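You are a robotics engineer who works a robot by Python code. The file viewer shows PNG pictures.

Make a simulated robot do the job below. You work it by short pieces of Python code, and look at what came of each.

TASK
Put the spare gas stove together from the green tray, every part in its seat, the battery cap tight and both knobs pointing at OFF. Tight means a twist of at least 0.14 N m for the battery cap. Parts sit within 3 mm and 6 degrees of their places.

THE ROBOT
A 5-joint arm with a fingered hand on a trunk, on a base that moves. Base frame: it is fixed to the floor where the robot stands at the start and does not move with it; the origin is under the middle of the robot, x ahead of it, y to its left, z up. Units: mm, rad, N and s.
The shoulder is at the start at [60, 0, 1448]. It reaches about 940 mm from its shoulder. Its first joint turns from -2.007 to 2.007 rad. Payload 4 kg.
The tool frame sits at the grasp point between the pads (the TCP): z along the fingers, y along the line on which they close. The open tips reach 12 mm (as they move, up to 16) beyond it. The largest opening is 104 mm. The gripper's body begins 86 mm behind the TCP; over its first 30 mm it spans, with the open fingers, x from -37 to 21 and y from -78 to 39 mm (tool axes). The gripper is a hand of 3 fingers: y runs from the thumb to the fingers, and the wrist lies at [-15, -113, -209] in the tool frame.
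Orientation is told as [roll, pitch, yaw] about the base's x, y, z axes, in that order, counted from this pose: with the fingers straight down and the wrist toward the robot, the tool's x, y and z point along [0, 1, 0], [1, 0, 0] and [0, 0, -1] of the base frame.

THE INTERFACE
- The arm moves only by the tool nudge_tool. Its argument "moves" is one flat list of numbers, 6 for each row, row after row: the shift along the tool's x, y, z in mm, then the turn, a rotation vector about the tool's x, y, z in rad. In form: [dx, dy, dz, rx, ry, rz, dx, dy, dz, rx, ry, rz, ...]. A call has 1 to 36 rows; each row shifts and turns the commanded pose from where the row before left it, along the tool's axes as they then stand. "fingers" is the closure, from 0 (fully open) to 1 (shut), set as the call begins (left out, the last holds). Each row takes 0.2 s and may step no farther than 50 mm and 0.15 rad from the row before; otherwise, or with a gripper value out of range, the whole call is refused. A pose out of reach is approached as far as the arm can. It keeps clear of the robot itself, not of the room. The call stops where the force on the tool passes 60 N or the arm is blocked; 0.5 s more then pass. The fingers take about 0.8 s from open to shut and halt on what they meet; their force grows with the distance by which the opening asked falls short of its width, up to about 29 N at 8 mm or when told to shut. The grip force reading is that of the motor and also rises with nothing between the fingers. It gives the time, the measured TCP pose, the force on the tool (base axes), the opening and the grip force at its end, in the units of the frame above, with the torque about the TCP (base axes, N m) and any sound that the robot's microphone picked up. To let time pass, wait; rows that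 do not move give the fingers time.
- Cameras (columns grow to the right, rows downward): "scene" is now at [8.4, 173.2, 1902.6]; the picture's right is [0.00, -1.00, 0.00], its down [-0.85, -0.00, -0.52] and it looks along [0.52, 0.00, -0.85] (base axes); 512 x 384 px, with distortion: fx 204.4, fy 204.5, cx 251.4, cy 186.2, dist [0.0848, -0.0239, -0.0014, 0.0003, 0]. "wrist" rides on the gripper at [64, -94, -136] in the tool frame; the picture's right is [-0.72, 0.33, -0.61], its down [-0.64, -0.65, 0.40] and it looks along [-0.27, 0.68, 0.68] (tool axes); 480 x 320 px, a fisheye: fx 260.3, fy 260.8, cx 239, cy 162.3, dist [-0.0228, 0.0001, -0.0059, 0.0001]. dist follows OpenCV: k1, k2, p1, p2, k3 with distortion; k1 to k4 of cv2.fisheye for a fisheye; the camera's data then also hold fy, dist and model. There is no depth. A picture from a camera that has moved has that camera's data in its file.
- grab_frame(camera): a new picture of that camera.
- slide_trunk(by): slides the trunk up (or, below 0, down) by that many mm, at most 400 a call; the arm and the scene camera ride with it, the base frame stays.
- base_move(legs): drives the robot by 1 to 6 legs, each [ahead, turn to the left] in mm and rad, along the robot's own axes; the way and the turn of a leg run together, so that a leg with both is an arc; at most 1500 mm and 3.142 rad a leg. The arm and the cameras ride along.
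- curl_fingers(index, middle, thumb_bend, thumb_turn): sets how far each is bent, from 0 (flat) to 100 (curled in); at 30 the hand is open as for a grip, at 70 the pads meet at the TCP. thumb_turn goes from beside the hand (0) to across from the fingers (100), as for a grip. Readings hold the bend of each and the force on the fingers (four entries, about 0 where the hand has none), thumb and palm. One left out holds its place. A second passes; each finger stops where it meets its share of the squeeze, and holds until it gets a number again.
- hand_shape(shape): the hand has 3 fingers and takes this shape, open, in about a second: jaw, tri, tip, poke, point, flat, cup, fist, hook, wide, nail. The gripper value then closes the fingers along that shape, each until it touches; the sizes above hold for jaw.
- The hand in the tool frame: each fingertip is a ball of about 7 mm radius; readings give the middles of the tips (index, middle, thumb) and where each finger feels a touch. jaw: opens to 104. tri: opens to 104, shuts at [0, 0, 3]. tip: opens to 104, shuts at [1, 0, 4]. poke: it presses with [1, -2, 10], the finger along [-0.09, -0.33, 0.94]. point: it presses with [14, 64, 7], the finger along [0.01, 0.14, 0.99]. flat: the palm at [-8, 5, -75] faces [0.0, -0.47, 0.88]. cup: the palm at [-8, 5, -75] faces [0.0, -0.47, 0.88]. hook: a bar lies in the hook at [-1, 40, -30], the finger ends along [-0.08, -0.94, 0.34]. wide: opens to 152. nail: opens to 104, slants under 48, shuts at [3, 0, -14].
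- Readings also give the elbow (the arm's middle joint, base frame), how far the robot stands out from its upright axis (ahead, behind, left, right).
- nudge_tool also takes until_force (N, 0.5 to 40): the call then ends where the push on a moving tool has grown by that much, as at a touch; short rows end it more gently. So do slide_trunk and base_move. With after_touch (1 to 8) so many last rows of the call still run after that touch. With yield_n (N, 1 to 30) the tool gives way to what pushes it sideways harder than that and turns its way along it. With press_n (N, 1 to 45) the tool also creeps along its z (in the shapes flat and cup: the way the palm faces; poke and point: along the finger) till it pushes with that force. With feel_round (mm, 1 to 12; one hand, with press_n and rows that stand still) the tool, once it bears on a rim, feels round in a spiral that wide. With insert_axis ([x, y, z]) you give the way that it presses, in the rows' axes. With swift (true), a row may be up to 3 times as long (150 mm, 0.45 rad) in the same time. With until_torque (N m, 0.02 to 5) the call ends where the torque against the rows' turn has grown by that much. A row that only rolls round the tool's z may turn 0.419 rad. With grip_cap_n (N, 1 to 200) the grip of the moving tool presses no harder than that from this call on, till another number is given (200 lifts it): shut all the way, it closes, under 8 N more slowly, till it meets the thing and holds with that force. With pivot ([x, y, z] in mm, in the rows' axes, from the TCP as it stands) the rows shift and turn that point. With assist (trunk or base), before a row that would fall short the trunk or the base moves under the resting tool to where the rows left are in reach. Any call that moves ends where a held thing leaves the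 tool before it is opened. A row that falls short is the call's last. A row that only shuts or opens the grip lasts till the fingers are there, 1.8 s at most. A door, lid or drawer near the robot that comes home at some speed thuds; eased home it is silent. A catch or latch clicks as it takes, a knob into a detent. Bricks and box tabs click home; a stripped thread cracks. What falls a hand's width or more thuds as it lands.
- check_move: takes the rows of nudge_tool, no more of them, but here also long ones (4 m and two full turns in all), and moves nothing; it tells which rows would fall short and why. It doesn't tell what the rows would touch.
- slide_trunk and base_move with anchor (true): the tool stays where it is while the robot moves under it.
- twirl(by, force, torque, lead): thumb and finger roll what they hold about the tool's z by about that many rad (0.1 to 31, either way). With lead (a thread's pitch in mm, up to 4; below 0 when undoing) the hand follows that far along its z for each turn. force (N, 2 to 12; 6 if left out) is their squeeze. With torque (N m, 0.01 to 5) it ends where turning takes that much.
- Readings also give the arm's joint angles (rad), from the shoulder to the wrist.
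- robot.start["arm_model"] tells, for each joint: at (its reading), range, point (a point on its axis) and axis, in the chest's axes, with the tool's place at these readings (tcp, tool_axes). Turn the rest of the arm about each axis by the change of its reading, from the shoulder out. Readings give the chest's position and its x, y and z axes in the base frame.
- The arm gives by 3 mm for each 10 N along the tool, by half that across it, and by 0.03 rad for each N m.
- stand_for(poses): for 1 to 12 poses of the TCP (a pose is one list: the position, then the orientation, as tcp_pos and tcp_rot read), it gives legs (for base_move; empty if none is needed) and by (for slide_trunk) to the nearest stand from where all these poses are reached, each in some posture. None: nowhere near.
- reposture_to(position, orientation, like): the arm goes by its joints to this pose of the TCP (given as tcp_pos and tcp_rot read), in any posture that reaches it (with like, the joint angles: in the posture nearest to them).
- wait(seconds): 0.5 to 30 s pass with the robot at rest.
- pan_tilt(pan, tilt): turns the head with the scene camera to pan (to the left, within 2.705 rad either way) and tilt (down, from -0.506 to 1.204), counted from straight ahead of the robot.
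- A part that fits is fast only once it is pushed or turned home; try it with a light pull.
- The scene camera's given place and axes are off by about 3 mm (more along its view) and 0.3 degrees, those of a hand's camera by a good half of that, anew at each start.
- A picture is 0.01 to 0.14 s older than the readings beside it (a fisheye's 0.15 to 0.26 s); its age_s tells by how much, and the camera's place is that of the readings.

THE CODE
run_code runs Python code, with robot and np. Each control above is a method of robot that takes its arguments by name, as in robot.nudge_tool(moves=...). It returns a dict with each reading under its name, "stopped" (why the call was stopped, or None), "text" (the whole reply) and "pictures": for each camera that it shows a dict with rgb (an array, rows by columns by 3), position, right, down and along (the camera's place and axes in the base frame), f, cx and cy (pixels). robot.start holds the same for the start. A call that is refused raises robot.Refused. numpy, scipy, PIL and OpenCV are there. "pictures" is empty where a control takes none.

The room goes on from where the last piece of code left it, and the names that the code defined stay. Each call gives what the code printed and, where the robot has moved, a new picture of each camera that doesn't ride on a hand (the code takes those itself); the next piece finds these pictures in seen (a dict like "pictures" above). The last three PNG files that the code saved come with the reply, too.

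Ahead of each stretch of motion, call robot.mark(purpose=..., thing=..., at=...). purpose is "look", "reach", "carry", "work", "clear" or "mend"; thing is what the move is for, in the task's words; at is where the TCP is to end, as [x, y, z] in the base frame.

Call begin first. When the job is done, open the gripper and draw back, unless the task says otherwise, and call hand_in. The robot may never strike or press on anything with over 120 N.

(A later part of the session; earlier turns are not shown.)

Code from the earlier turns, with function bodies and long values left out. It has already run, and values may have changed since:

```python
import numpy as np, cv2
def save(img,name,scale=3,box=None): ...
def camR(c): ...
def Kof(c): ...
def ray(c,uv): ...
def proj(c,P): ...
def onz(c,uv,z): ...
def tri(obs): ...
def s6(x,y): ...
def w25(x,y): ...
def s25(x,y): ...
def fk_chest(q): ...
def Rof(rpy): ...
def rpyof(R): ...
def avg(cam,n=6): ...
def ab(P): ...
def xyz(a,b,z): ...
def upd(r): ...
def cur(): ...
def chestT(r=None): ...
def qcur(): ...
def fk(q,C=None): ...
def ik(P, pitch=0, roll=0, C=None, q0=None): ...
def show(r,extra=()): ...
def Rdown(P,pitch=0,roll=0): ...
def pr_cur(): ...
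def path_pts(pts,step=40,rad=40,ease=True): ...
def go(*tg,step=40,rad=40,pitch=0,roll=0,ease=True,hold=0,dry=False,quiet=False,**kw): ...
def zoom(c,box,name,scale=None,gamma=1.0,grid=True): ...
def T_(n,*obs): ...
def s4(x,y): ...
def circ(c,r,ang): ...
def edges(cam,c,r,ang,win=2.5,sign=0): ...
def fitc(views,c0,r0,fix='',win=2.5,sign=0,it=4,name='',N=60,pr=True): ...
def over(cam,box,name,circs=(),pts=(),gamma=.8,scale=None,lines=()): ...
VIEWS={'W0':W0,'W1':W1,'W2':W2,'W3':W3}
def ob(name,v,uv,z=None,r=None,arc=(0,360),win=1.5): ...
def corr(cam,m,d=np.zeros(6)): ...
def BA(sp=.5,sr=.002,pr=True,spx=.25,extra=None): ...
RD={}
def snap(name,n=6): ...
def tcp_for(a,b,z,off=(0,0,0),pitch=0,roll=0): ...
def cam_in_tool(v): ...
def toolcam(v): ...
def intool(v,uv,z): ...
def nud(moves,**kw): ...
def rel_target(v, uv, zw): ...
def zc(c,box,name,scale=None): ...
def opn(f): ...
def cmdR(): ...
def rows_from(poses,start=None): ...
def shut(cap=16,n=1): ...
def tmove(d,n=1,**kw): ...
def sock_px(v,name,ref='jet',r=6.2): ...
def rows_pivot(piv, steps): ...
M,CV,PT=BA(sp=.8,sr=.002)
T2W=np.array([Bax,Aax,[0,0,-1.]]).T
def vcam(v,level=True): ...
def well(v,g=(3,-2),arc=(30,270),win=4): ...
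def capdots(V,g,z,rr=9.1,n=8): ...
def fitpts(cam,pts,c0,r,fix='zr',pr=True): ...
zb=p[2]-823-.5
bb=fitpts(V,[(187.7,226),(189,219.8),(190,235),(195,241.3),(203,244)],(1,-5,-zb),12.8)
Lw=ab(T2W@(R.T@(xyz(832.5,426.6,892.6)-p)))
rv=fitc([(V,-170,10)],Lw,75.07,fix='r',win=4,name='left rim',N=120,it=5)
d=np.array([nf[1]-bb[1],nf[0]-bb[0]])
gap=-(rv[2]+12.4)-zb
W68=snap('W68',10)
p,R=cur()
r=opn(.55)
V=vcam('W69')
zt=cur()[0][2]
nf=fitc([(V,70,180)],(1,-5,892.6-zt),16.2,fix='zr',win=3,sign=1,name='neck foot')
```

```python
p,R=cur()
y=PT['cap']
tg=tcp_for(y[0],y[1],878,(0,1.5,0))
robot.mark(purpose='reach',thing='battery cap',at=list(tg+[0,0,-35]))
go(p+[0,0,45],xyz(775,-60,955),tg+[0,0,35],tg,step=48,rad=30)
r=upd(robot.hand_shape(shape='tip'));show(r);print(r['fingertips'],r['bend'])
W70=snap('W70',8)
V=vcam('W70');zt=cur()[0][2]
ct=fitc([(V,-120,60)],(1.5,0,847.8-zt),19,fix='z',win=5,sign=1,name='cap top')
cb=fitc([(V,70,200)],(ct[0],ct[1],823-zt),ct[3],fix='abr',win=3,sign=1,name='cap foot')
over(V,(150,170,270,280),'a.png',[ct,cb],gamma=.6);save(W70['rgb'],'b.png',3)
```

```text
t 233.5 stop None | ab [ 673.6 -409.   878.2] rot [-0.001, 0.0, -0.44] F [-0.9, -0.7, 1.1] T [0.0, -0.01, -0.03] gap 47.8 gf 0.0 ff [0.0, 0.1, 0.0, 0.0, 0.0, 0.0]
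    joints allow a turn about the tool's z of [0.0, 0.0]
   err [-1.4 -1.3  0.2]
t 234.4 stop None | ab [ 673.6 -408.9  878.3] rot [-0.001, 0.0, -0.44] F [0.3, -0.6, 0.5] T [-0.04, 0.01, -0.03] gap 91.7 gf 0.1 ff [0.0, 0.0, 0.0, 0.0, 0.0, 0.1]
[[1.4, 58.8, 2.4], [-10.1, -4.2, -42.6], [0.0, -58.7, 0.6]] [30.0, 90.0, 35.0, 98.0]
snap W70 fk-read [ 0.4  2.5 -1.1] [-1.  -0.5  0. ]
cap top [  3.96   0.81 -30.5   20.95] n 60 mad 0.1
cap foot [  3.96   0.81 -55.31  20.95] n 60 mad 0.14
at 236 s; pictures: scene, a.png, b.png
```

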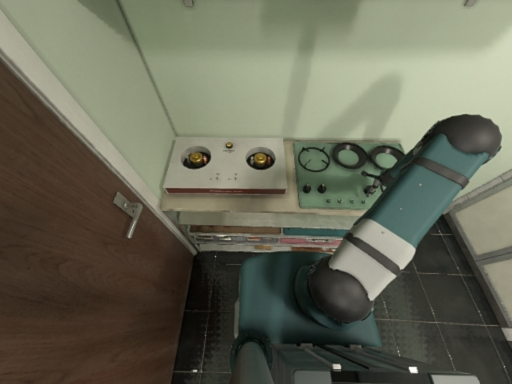

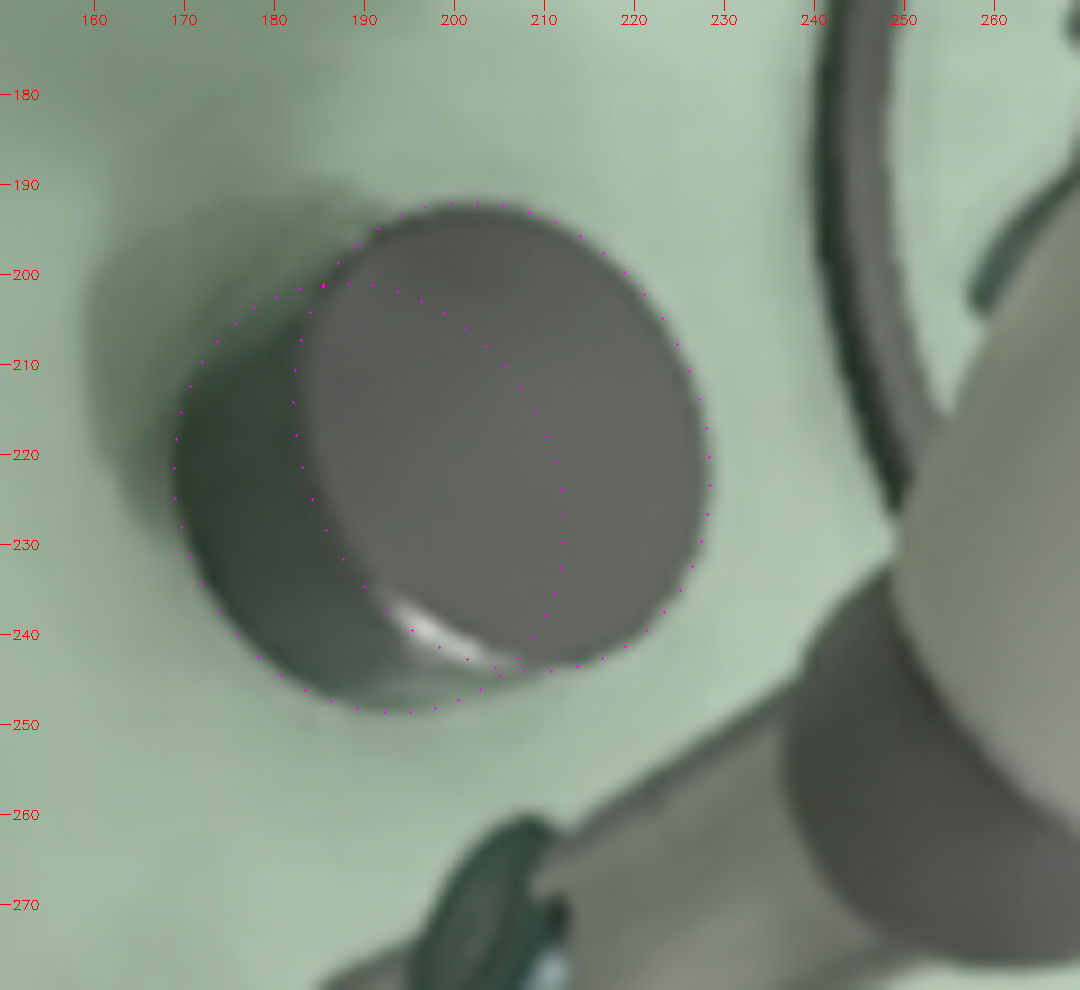

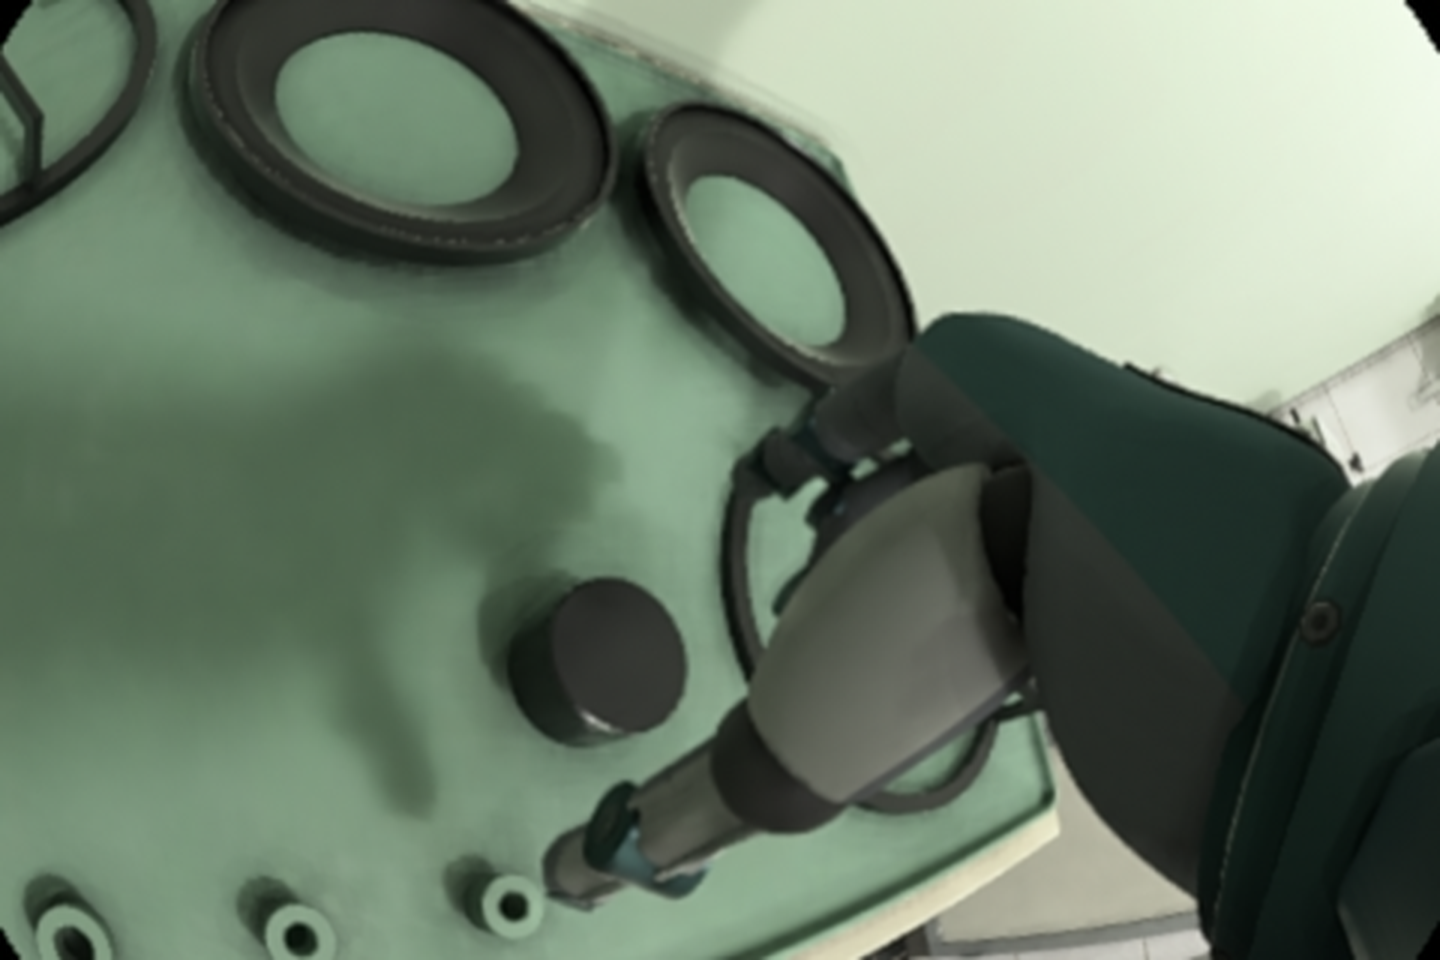

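```python
CV['W70']=corr(VIEWS['W70'],M);CV['W57']=corr(VIEWS['W57'],M)
g2=fitpts(CV['W70'],[(244,180),(246,210),(300,267),(325,252),(330,240)],(690,-540,827),78.5)
print(fitpts(CV['W30'],[(231,275),(235,315),(328,290),(320,250)],(690,-540,827),78.5))
p,R=cur()
d=R@np.array([ct[1]+.4,ct[0]-1.4,0])
r=go(p+d+[0,0,-10],p+d+[0,0,843.5-zt],step=8,rad=3,ease=False,fingers=.47);print(r['fingertips'])
W71=snap('W71',8)
V=vcam('W71');zt=cur()[0][2]
ct=fitc([(V,-20,80)],(1.5,0,847.8-zt),20.9,fix='zr',win=4,sign=1,name='cap top');cb=fitc([(V,70,170)],(ct[0],ct[1],823-zt),20.9,fix='zr',win=3,sign=1,name='cap foot')
over(V,(160,150,290,290),'a.png',[ct,cb],gamma=.6);
```

```text
fitpts [ 683.27 -552.05  827.     78.5 ] [-0.2  0.3 -2.8 -0.1  2.3]
fitpts [ 684.82 -548.81  827.     78.5 ] [-2.1  0.  -0.1  0. ]
[ 684.824 -548.811  827.      78.5  ]
t 239.8 stop None | ab [ 674.8 -409.   843.3] rot [-0.001, 0.0, -0.44] F [0.6, 0.0, 0.5] T [0.0, 0.01, -0.03] gap 51.9 gf 0.2 ff [0.0, 0.0, 0.0, 0.1, 0.0, 0.0]
    joints allow a turn about the tool's z of [0.0, 0.0]
   err [-1.6  0.3 -0.2]
[[0.0, 32.9, 2.9], [-9.5, -4.1, -46.6], [-0.3, -33.7, 2.6]]
snap W71 fk-read [1.2 1.3 0.4] [-1.4 -1.4  0. ]
cap top [ 0.47 -0.13  4.5  20.9 ] n 54 mad 0.08
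cap foot [  1.05   0.2  -20.3   20.9 ] n 60 mad 0.11
at 240 s; pictures: scene, a.png
```

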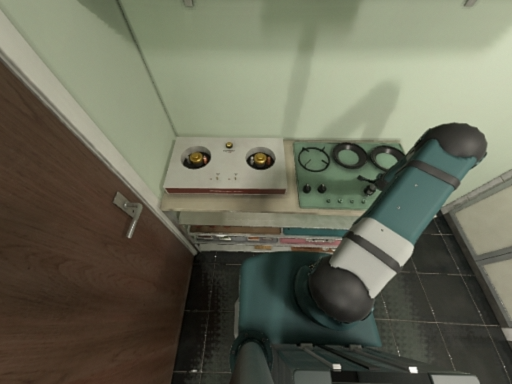

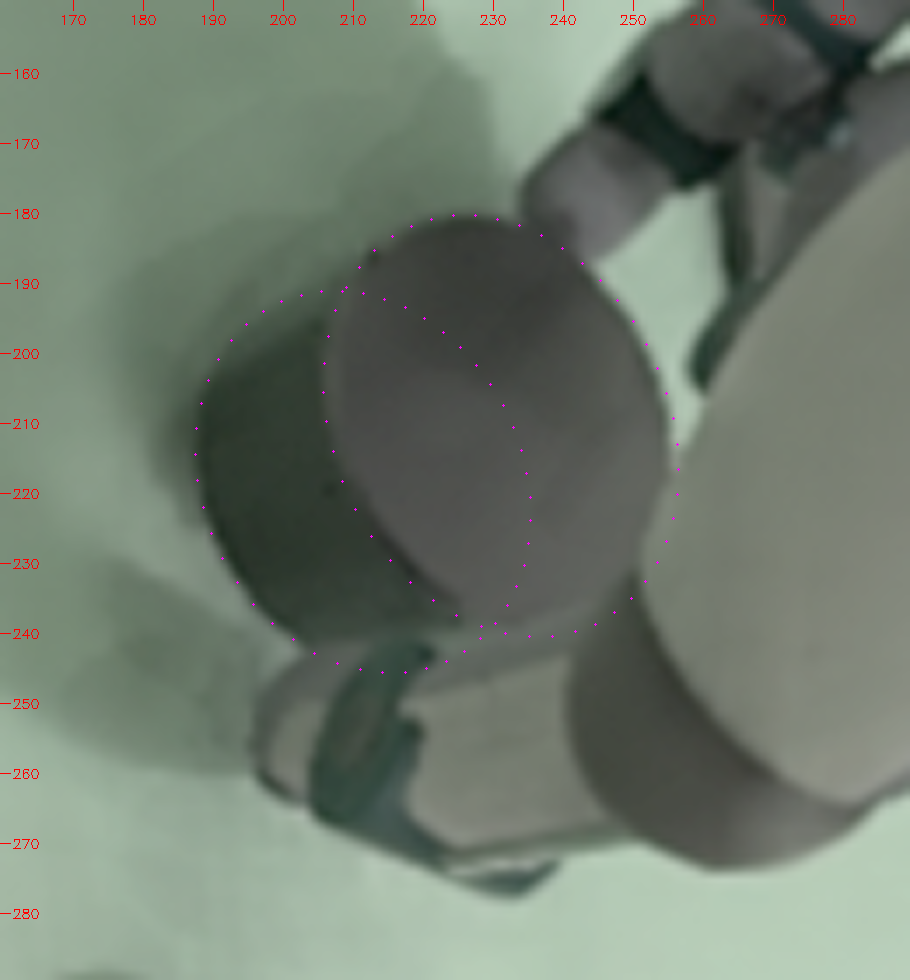

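```python
r=shut(12,3);assert r['grasp_force']>5
p,R=cur();zb=p[2]-823+.5
tg=tcp_for(906,266.5,924,(-.6,1.5,zb))
robot.mark(purpose='carry',thing='battery cap',at=list(tg+[0,0,-24]))
r=go(p+[0,0,14],step=7,ease=False)
assert r['grasp_force']>5 and r['finger_gap']>25
p,R=cur()
go(p+[0,0,105],xyz(800,-20,970),tg+[0,0,22],tg,step=46,rad=25)
W72=snap('W72',14)
def leftrim(v):
    r=RD[v];p=np.array(r['tcp_pos']);R=Rof(r['tcp_rot']);V=vcam(v)
    Lw=ab(T2W@(R.T@(xyz(832.5,426.6,892.6)-p)))
    return fitc([(V,-170,10)],Lw,75.07,fix='r',win=5,name='left rim',N=120,it=6)
V=vcam('W72');rv=leftrim('W72')
ct=fitc([(V,-20,80)],(1.5,-.5,24.8-zb),20.9,fix='zr',win=4,name='cap top');cb=fitc([(V,60,130)],(ct[0],ct[1],-zb),20.9,fix='zr',win=3,sign=1,name='cap foot')
nf=fitc([(V,100,210)],(2,-1,rv[2]),16.2,fix='zr',win=4,sign=1,name='neck foot')
over(V,(160,150,290,290),'a.png',[ct,cb,nf],gamma=.6);
```

```text
t 241.7 stop None | ab [ 674.7 -409.   843.4] rot [-0.001, 0.0, -0.44] F [-0.3, -0.6, -0.1] T [-0.02, 0.01, 0.01] gap 36.6 gf 5.5 ff [5.4, 0.0, 0.0, 0.0, 5.5, 0.0]
    mean force [-0.02, -0.07, -0.04]
    touch [[1.7, 20.2, 5.0], None, [1.5, -22.5, 2.2]]
    joints allow a turn about the tool's z of [0.0, 0.0]
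   tips [[0.0, 25.0, 3.8], [-9.3, -3.8, -56.0], [1.4, -26.8, 2.9]]
t 242.6 stop None | ab [ 677.3 -408.5  857. ] rot [-0.001, 0.002, -0.44] F [0.3, 0.3, -0.1] T [0.03, 0.02, -0.01] gap 36.6 gf 5.5 ff [5.1, 0.0, 0.0, 0.1, 5.3, 0.1]
    touch [[0.9, 19.4, 3.5], None, [0.8, -21.6, 3.7]]
    joints allow a turn about the tool's z of [0.0, 0.0]
   err [ 2.3  1.2 -0.4]
t 247.0 stop None | ab [903.7 267.8 944.9] rot [0.0, 0.0, 0.665] F [-1.6, 0.6, 0.5] T [0.03, -0.01, 0.0] gap 35.4 gf 5.7 ff [5.0, 0.1, 0.0, 0.0, 5.0, 0.0]
    touch [[1.1, 20.8, 3.9], None, [0.8, -21.5, 3.7]]
    joints allow a turn about the tool's z of [0.0, 0.0]
   err [-1.1  1.1 -0. ]
snap W72 fk-read [0.  0.6 0. ] [ 2.4 -0.5  0.1]
left rim [ -6.84 175.29 -53.26  75.07] n 106 mad 0.12
cap top [ 2.15  1.25  3.9  20.9 ] n 60 mad 0.16
cap foot [  1.69   1.45 -20.9   20.9 ] n 49 mad 0.12
neck foot [  1.64  -1.58 -53.26  16.2 ] n 60 mad 0.08
at 247 s; pictures: scene, a.png
```

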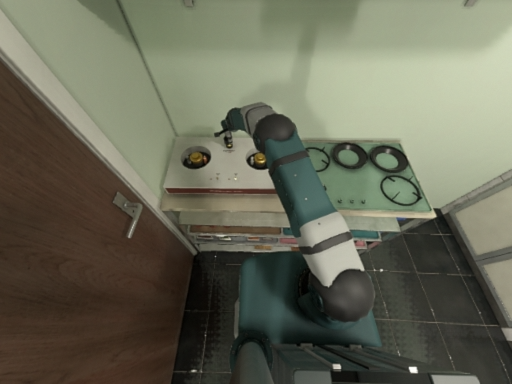

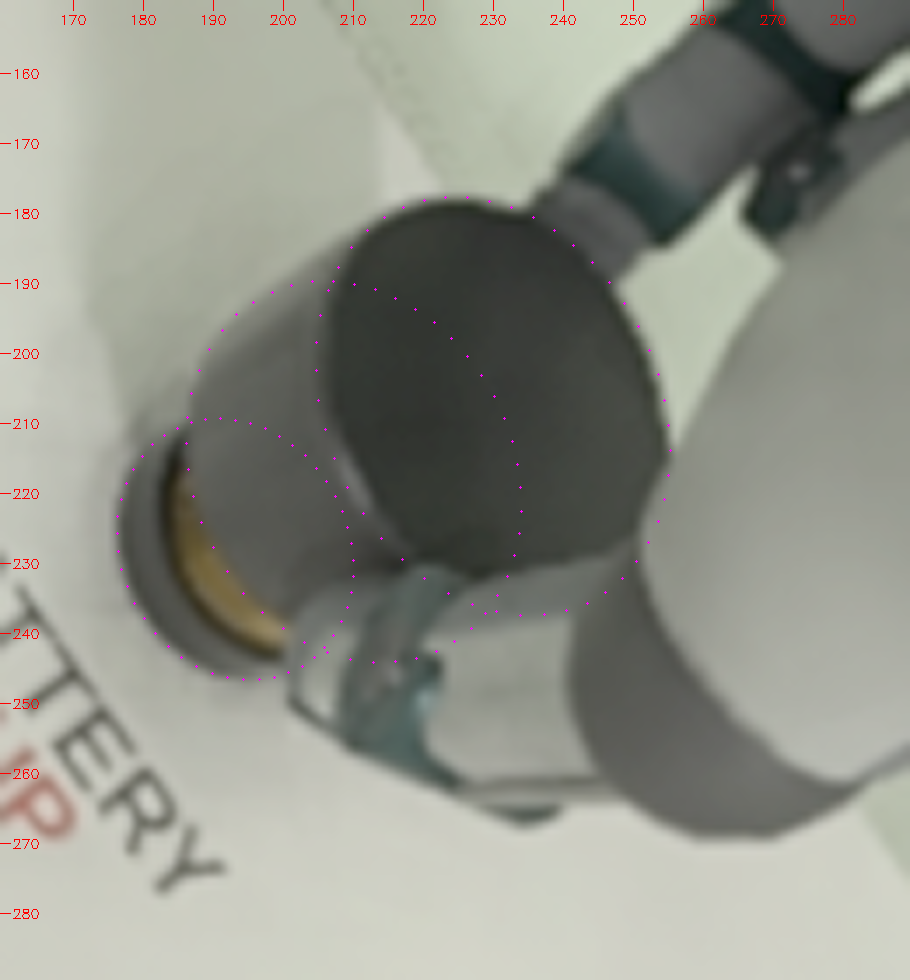

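```python
tmove([-2.6,-0.3,5],1);tmove([0,0,10],1)
W73=snap('W73',12);V=vcam('W73');rv2=leftrim('W73')
nf=fitc([(V,125,180)],(1.64+rv2[0]-rv[0],-1.58+rv2[1]-rv[1],rv2[2]),16.2,fix='zr',win=2,sign=1,name='neck foot')
d=np.array([-1.58+rv2[1]-rv[1]-1.35,1.64+rv2[0]-rv[0]-1.9]);print(d,'gap',-(rv2[2]+12.4)-zb)
over(V,(160,150,290,290),'a.png',[ct,cb,nf],gamma=.6)
assert np.abs(d).max()<2.5
r=nud([d[0]*.8,d[1]*.8,1,0,0,0]+[0,0,1.5,0,0,0]*12,until_force=2.5)
W74=snap('W74',12);V=vcam('W74');rv3=leftrim('W74')
ct=fitc([(V,-20,80)],(1.5,1,24.8-zb),20.9,fix='zr',win=3,name='cap top');cb=fitc([(V,60,150)],(ct[0],ct[1],-zb),20.9,fix='zr',win=3,sign=1,name='cap foot')
print('neck',1.64+rv3[0]-rv[0],-1.58+rv3[1]-rv[1],'cap foot over stove',-rv3[2]-zb)
over(V,(160,150,290,290),'b.png',[ct,cb],gamma=.6);
```

```text
t 247.6 stop None | ab [904.7 265.1 941.5] rot [0.004, -0.003, 0.661] F [0.2, -0.5, 0.0] T [0.01, -0.03, -0.03] gap 35.6 gf 4.9 ff [5.0, 0.0, 0.1, 0.1, 5.2, 0.0]
    touch [[0.7, 19.7, 4.1], None, [0.3, -21.0, 3.2]]
    joints allow a turn about the tool's z of [0.0, 0.0]
t 248.3 stop None | ab [903.9 264.1 931. ] rot [0.002, -0.003, 0.661] F [1.0, -0.2, 1.1] T [0.03, 0.0, -0.01] gap 35.6 gf 5.8 ff [5.1, 0.0, 0.0, 0.1, 4.9, 0.0]
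    touch [[1.4, 20.2, 4.5], None, [0.2, -21.2, 3.4]]
    joints allow a turn about the tool's z of [0.0, 0.0]
snap W73 fk-read [-0.5  1.7 -0.6] [-0.1 -1.3  1.9]
left rim [ -6.19 178.31 -37.12  75.07] n 105 mad 0.11
neck foot [  2.48   1.54 -37.12  16.2 ] n 60 mad 0.03
[0.088 0.384] gap 3.8201440862593614
t 250.2 stop stopped in row 7: the force on the tool changed by as much as was asked; the commanded pose now lies on the row's line, as far along as the tool got | ab [905.3 264.5 922.2] rot [0.002, -0.003, 0.661] F [0.7, -0.7, -1.1] T [0.04, -0.01, 0.04] gap 36.0 gf 5.2 ff [4.8, 0.0, 0.0, 0.0, 5.3, 0.0]
    touch [[0.7, 20.2, 3.8], None, [1.9, -20.2, 3.4]]
    joints allow a turn about the tool's z of [0.0, 0.0]
    stopped in row 7 the force on the tool changed by as much as was asked; the commanded pose now lies on the row's line, as far along as the tool got
snap W74 fk-read [-1.2  1.  -1.5] [-1.8  1.2  1.8]
left rim [ -7.76 178.22 -28.67  75.07] n 104 mad 0.12
cap top [ 1.7   0.75  3.9  20.9 ] n 60 mad 0.12
cap foot [  0.98   1.33 -20.9   20.9 ] n 57 mad 0.23
neck 0.7136721681560934 1.3460264033811313 cap foot over stove 7.765631519791054
at 250 s; pictures: scene, a.png, b.png
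```

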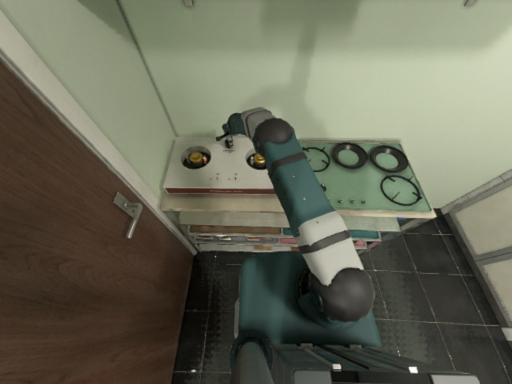

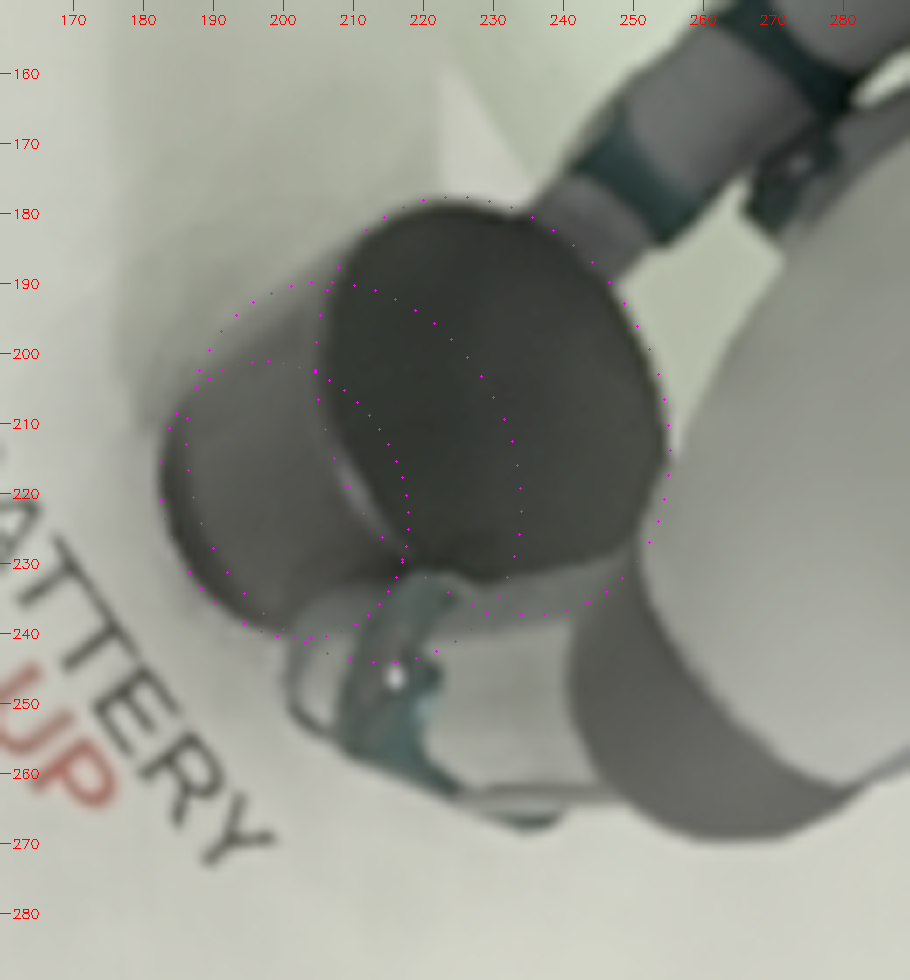

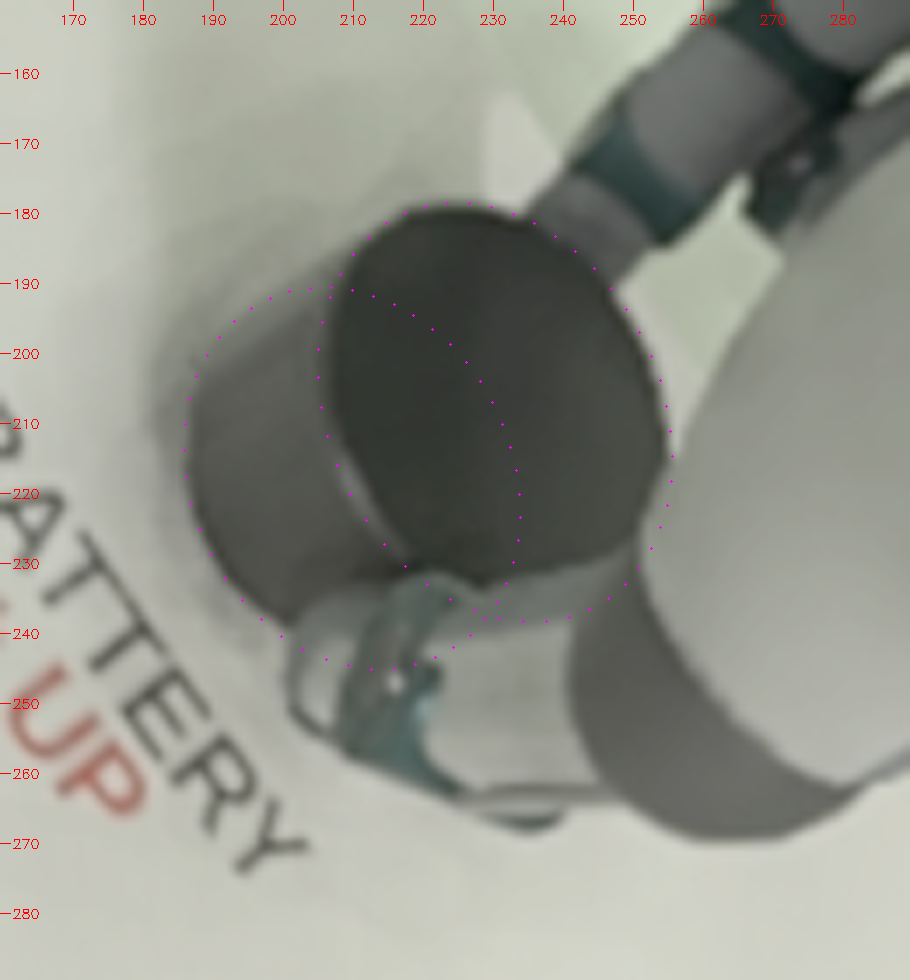

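```python
robot.mark(purpose='work',thing='battery cap',at=list(cur()[0]+[0,0,-5]))
r=nud([0,0,1,0,0,0]*7+[0]*12,until_force=3.5)
W75=snap('W75',12);V=vcam('W75');rv3=leftrim('W75')
ct=fitc([(V,-20,80)],(1.5,1,24.8-zb),20.9,fix='zr',win=3,name='cap top');cb=fitc([(V,60,150)],(ct[0],ct[1],-zb),20.9,fix='zr',win=3,sign=1,name='cap foot')
print('neck',1.64+rv3[0]-rv[0],-1.58+rv3[1]-rv[1],'cap foot over stove',-rv3[2]-zb)
```

```text
t 251.5 stop stopped in row 4: the force on the tool changed by as much as was asked; the commanded pose now lies on the row's line, as far along as the tool got | ab [905.8 264.9 922. ] rot [0.002, -0.003, 0.661] F [0.4, -1.9, 1.7] T [0.0, -0.02, 0.04] gap 36.0 gf 7.4 ff [7.4, 0.0, 0.0, 0.0, 7.8, 0.0]
    touch [[1.0, 19.6, 4.7], None, [1.7, -20.8, 2.6]]
    joints allow a turn about the tool's z of [0.0, 0.0]
    stopped in row 4 the force on the tool changed by as much as was asked; the commanded pose now lies on the row's line, as far along as the tool got
snap W75 fk-read [-1.   0.9 -0.8] [ 0.3 -1.3  1.9]
left rim [ -7.84 178.31 -28.14  75.07] n 103 mad 0.12
cap top [ 2.22  0.57  3.9  20.9 ] n 60 mad 0.1
cap foot [  1.1    1.12 -20.9   20.9 ] n 60 mad 0.15
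neck 0.6339755816110504 1.4406707335405997 cap foot over stove 7.2388923404617955
at 252 s; pictures: scene
```

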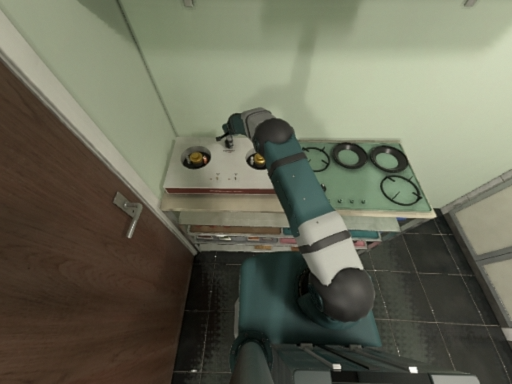

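```python
r=upd(robot.twirl(by=7,force=9,torque=0.2,lead=3));print(r['text'])
W76=snap('W76',12);V=vcam('W76');rv3=leftrim('W76')
c0=(1.64+rv3[0]-rv[0],-1.58+rv3[1]-rv[1])
ct=fitc([(V,-20,80)],(c0[0],c0[1],rv3[2]+29),20.9,fix='abr',win=4,name='cap top');print('cap foot over stove',ct[2]-24.8-rv3[2])
over(V,(160,150,290,290),'a.png',[ct,(ct[0],ct[1],ct[2]-24.8,20.9)],gamma=.6);
```

```text
time: 273.9
tcp_pos: [793.2, 510.2, 917.3]
tcp_rot: [0.004, -0.003, 0.661]
contact_force: [0.0, 0.3, -0.2]
wrist_torque: [0.03, 0.03, -0.01]
finger_gap: 43.1
grasp_force: 0.1
shape: tip
bend: [54.0, 96.0, 55.0, 100.0]
finger forces: [0.1, 0.1, 0.0, 0.0, 0.0, 0.0]
fingertips: [[8.3, 27.7, 4.1], [-8.9, -2.9, -52.2], [-7.5, -28.7, 2.4]]
joint angles: [-0.377, 1.197, 0.0, 1.059, 0.0, 0.237, 0.002]
elbow: [475.6, 242.2, 1322.2]
trunk travel left (down, up): [-747.0, 243.0]
robot x, y, heading: [160.9, 21.9, 0.29]
stands out: [792.0, 286.0, 326.0, 326.0]
chest position: [160.8, 24.5, 1232.9]
chest axes: [[0.9589, 0.2837, 0.0], [-0.2837, 0.9589, -0.0002], [0.0, 0.0002, 1.0]]
head pan, tilt: [0.003, 1.021]
fingers rolled: 6.964
strokes: 11
snap W76 fk-read [-0.3  0.7  0.5] [-2.3 -1.8  2.1]
left rim [ -7.83 177.32 -24.44  75.07] n 100 mad 0.11
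cap top [ 0.65  0.44  4.93 20.9 ] n 60 mad 0.31
cap foot over stove 4.570923328655301
at 274 s; pictures: scene, a.png
```

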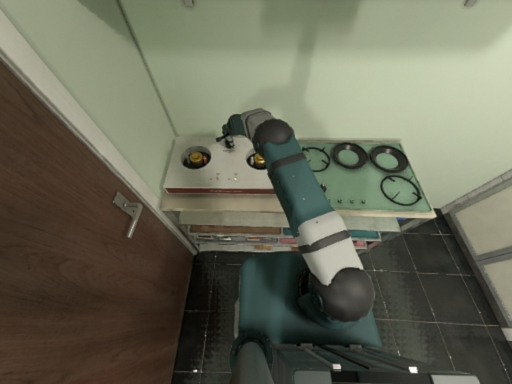

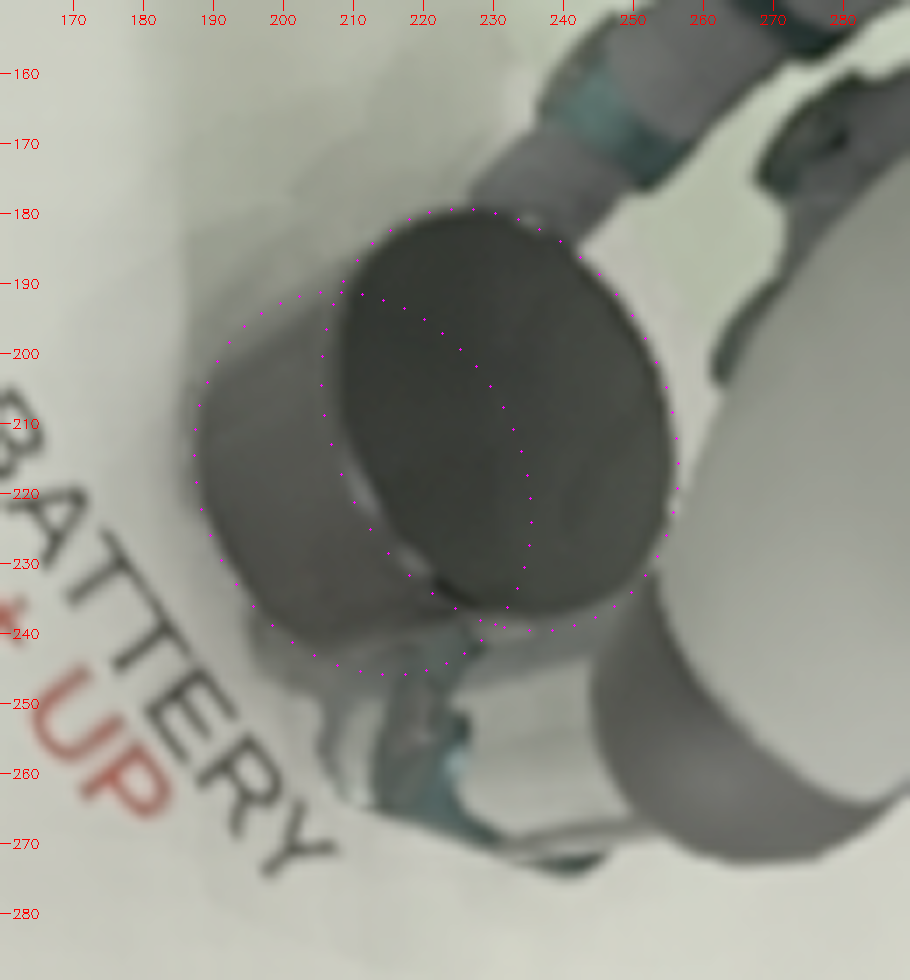

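```python
r=upd(robot.twirl(by=7,force=9,torque=0.2,lead=2.5));show(r);print(r['fingertips'])
W77=snap('W77',12);V=vcam('W77');rv3=leftrim('W77')
c0=(1.64+rv3[0]-rv[0],-1.58+rv3[1]-rv[1])
ct=fitc([(V,-60,80)],(c0[0],c0[1],rv3[2]+28),20.4,fix='abr',win=4,name='cap top');print('cap foot over stove',ct[2]-24.8-rv3[2])
over(V,(160,150,290,290),'a.png',[ct,(ct[0],ct[1],ct[2]-24.8,20.9)],gamma=.6);
```

```text
t 302.6 stop None | ab [905.1 264.5 915.3] rot [0.004, -0.003, 0.661] F [0.0, 1.1, -0.4] T [0.0, 0.02, 0.0] gap 40.0 gf 0.0 ff [0.0, 0.0, 0.0, 0.0, 0.1, 0.0]
    mean force [-1.05, -1.25, 0.01]
    fingers rolled 6.981
    strokes 13
[[7.8, 28.9, 3.8], [-9.2, -3.1, -51.0], [-6.1, -29.4, 4.0]]
snap W77 fk-read [-1.1  1.6 -1.1] [-2.3 -1.7  2.2]
left rim [ -7.38 177.05 -21.39  75.07] n 103 mad 0.11
cap top [ 1.1   0.18  4.77 20.4 ] n 59 mad 0.19
cap foot over stove 1.352565971035503
at 303 s; pictures: scene, a.png
```

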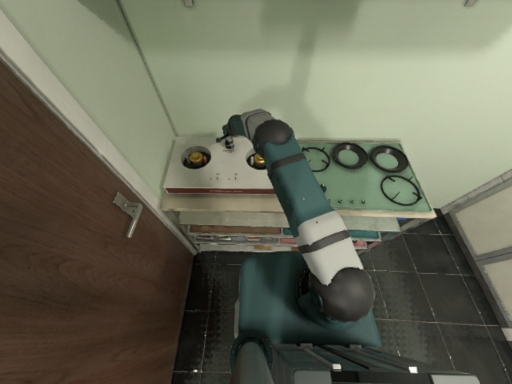

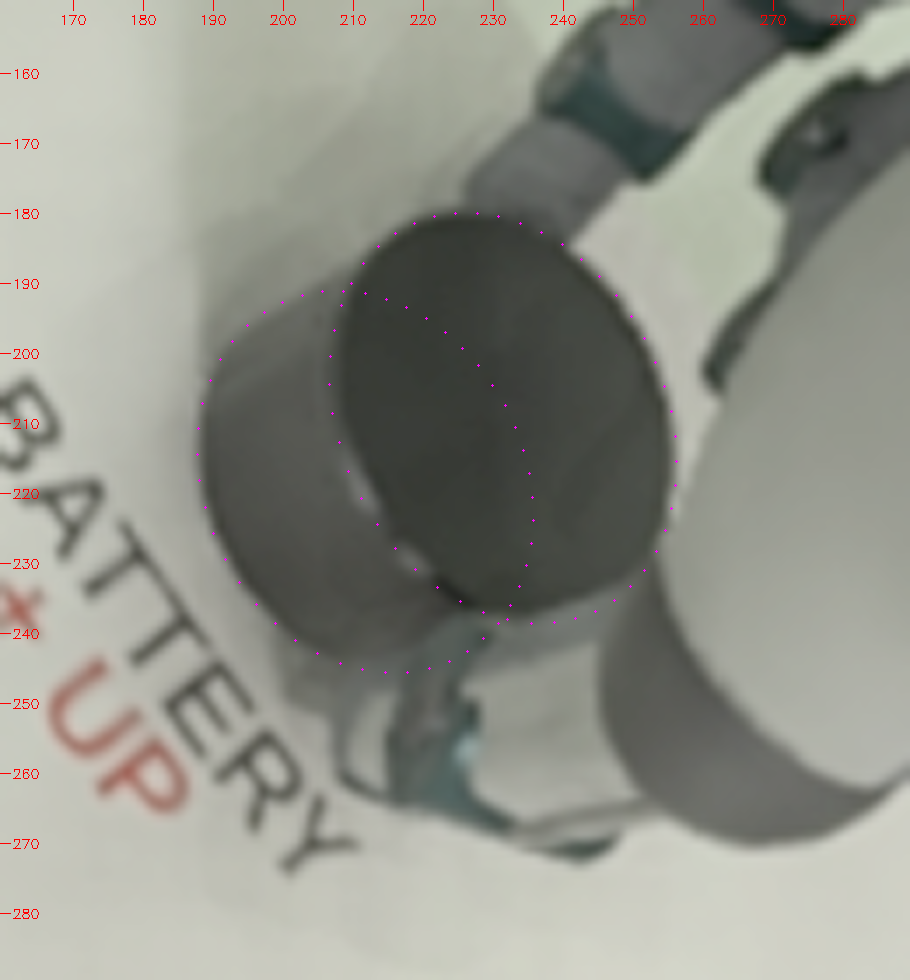

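```python
r=upd(robot.twirl(by=5,force=10,torque=0.2,lead=2.5));show(r);print(r['fingertips'])
W78=snap('W78',12);V=vcam('W78');rv3=leftrim('W78')
c0=(1.64+rv3[0]-rv[0],-1.58+rv3[1]-rv[1])
ct=fitc([(V,-60,80)],(c0[0],c0[1],rv3[2]+26),20.4,fix='abr',win=4,name='cap top');print('cap foot over stove',ct[2]-24.8-rv3[2])
over(V,(160,150,290,290),'a.png',[ct,(ct[0],ct[1],ct[2]-24.8,20.9)],gamma=.6);
```

```text
t 307.9 stop the twist at the wrist rose to the torque asked for | ab [905.  264.8 915.4] rot [0.004, -0.003, 0.661] F [-0.5, -0.3, -0.3] T [0.0, 0.01, 0.01] gap 43.9 gf 0.0 ff [0.0, 0.0, 0.0, 0.0, 0.0, 0.0]
    mean force [-1.74, -1.65, -0.09]
    fingers rolled 0.436
    strokes 1
[[-0.6, 30.1, 4.0], [-9.2, -3.1, -51.0], [0.0, -29.5, 3.4]]
snap W78 fk-read [-1.1  1.4 -1.2] [-2.3 -1.7  2.4]
left rim [ -7.37 176.73 -21.38  75.07] n 104 mad 0.12
cap top [ 1.11 -0.14  4.63 20.4 ] n 60 mad 0.19
cap foot over stove 1.216448300922277
at 308 s; pictures: scene, a.png
```

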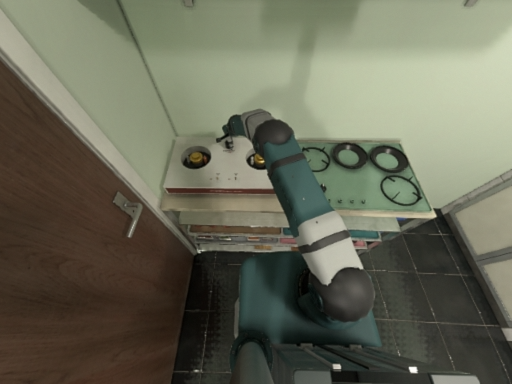

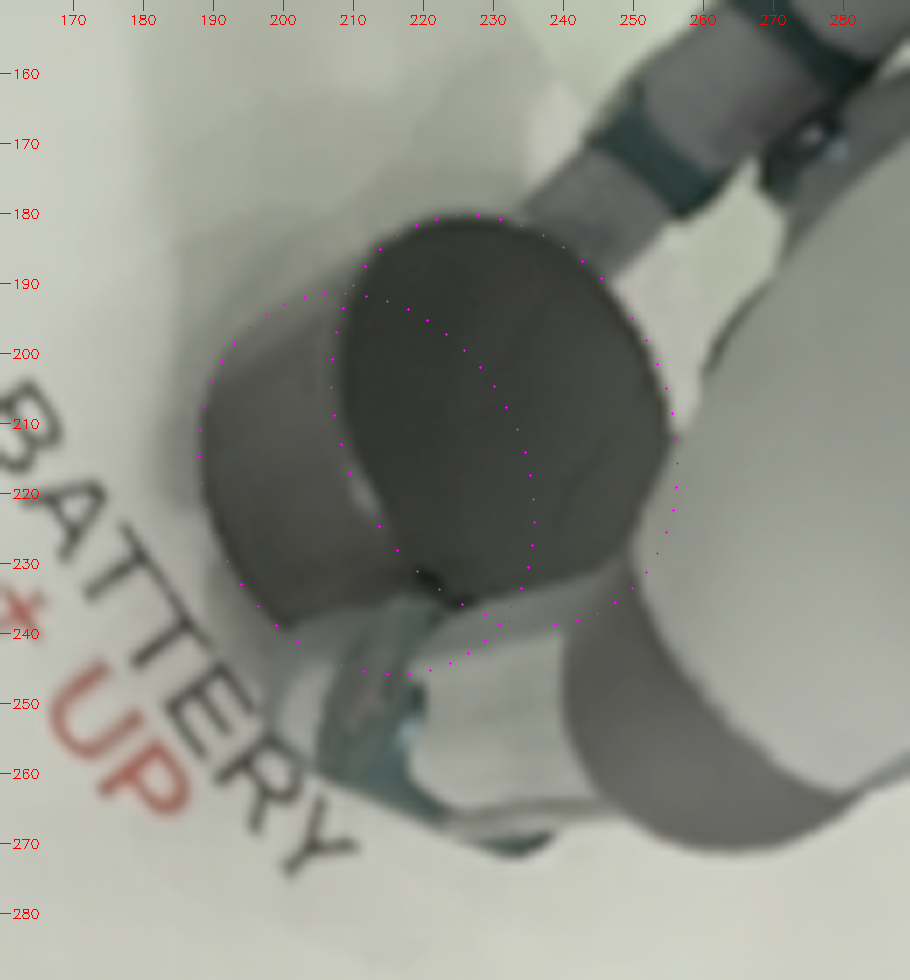

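```python
for v in ('W63','W65','W26','W27','W64'): CV[v]=corr(VIEWS[v],M)
def markdir(cam,P,z=854.7,R_=12):
    u=proj(cam,xyz(*P));x0,y0=int(u[0])-16,int(u[1])-16
    ys,xs=np.mgrid[max(y0,0):y0+33,max(x0,0):x0+33];im=cam['rgb'][ys,xs].astype(float)
    Q=ab(onz(cam,np.c_[xs.ravel(),ys.ravel()].astype(float),z));w_=im[...,2].ravel()
    near=(np.abs(Q[:,0]-P[0])<7)&(np.abs(Q[:,1]-P[1])<4.2)
    w_=np.clip(w_-.55*w_[near].max(),0,None)*near
    m=(Q[:,:2]*w_[:,None]).sum(0)/w_.sum();C_=((Q[:,:2]-m).T*w_)@(Q[:,:2]-m)/w_.sum();e,v=np.linalg.eigh(C_);a=v[:,1]*np.sign(v[0,1])
    return m,np.degrees(np.arctan2(a[1],a[0]))
for k in('k1mark','k2mark'):
    for v in('W3','W4','W14'): print(k,v,markdir(CV[v],PT[k]))
k1=fitc([(CV['W4'],100,250),(CV['W14'],100,250),(CV['W3'],100,250)],(680,-120,823),19,fix='z',win=4,sign=1,name='k1 foot')
k2=fitc([(CV['W4'],100,220),(CV['W14'],100,250),(CV['W3'],100,220)],(680,-192,823),19,fix='z',win=4,sign=1,name='k2 foot')
k1t=fitc([(CV['W4'],-100,-40),(CV['W14'],-100,-40),(CV['W4'],40,80)],(k1[0],k1[1],836),k1[3],fix='abr',win=4,sign=1,name='k1 disc top')
over(CV['W4'],(70,70,220,180),'a.png',[k1,k2,k1t],gamma=.5)
c=CV['W65']
for n,foot,top,tr,tip in [('R',(123.9,201.2),(127.8,196.2),(143.8,188.4),(141.2,190.4)),('L',(80,124),(82.4,115),(100.5,115.9),(97.8,117.4))]:
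    f_=ab(onz(c,foot,892.6));t_=ab(onz(c,tr,892.6));print(n,'foot',f_,'tri',t_,np.degrees(np.arctan2(*(t_-f_)[1::-1])),[ab(onz(c,top,z)).round(1) for z in(906,909,912)])
print('stove axis',np.degrees(np.arctan2(PT['jet'][0]-PT['jetL'][0],PT['jetL'][1]-PT['jet'][1])))
zoom(VIEWS['W63'],(150,100,270,200),'b.png',gamma=.5);
```

```text
k1mark W3 (array([ 694.314, -120.411]), np.float64(-1.1519125242340993))
k1mark W4 (array([ 693.731, -120.559]), np.float64(-1.4410641164484856))
k1mark W14 (array([ 693.994, -120.376]), np.float64(-1.7699550877263528))
k2mark W3 (array([ 691.774, -192.177]), np.float64(-2.418108832546219))
k2mark W4 (array([ 691.65 , -192.407]), np.float64(-2.3830067032164566))
k2mark W14 (array([ 692.412, -192.308]), np.float64(-1.0262213212699036))
k1 foot [ 684.13 -119.95  823.     19.02] n 148 mad 0.18
k2 foot [ 682.48 -192.29  823.     18.91] n 179 mad 0.17
k1 disc top [ 684.13 -119.95  838.32   19.02] n 180 mad 0.3
R foot [700.699 225.998 892.6  ] tri [724.646 226.286 892.6  ] 0.6882041866437493 [array([701.1, 226.3, 906. ]), array([699.8, 225.9, 909. ]), array([698.6, 225.6, 912. ])]
L foot [701.332 310.398 892.6  ] tri [725.112 310.289 892.6  ] -0.26297457387917533 [array([702.3, 311.3, 906. ]), array([701. , 309.7, 909. ]), array([699.8, 308.1, 912. ])]
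stove axis -0.5277725811888345
at 308 s; pictures: a.png, b.png
```

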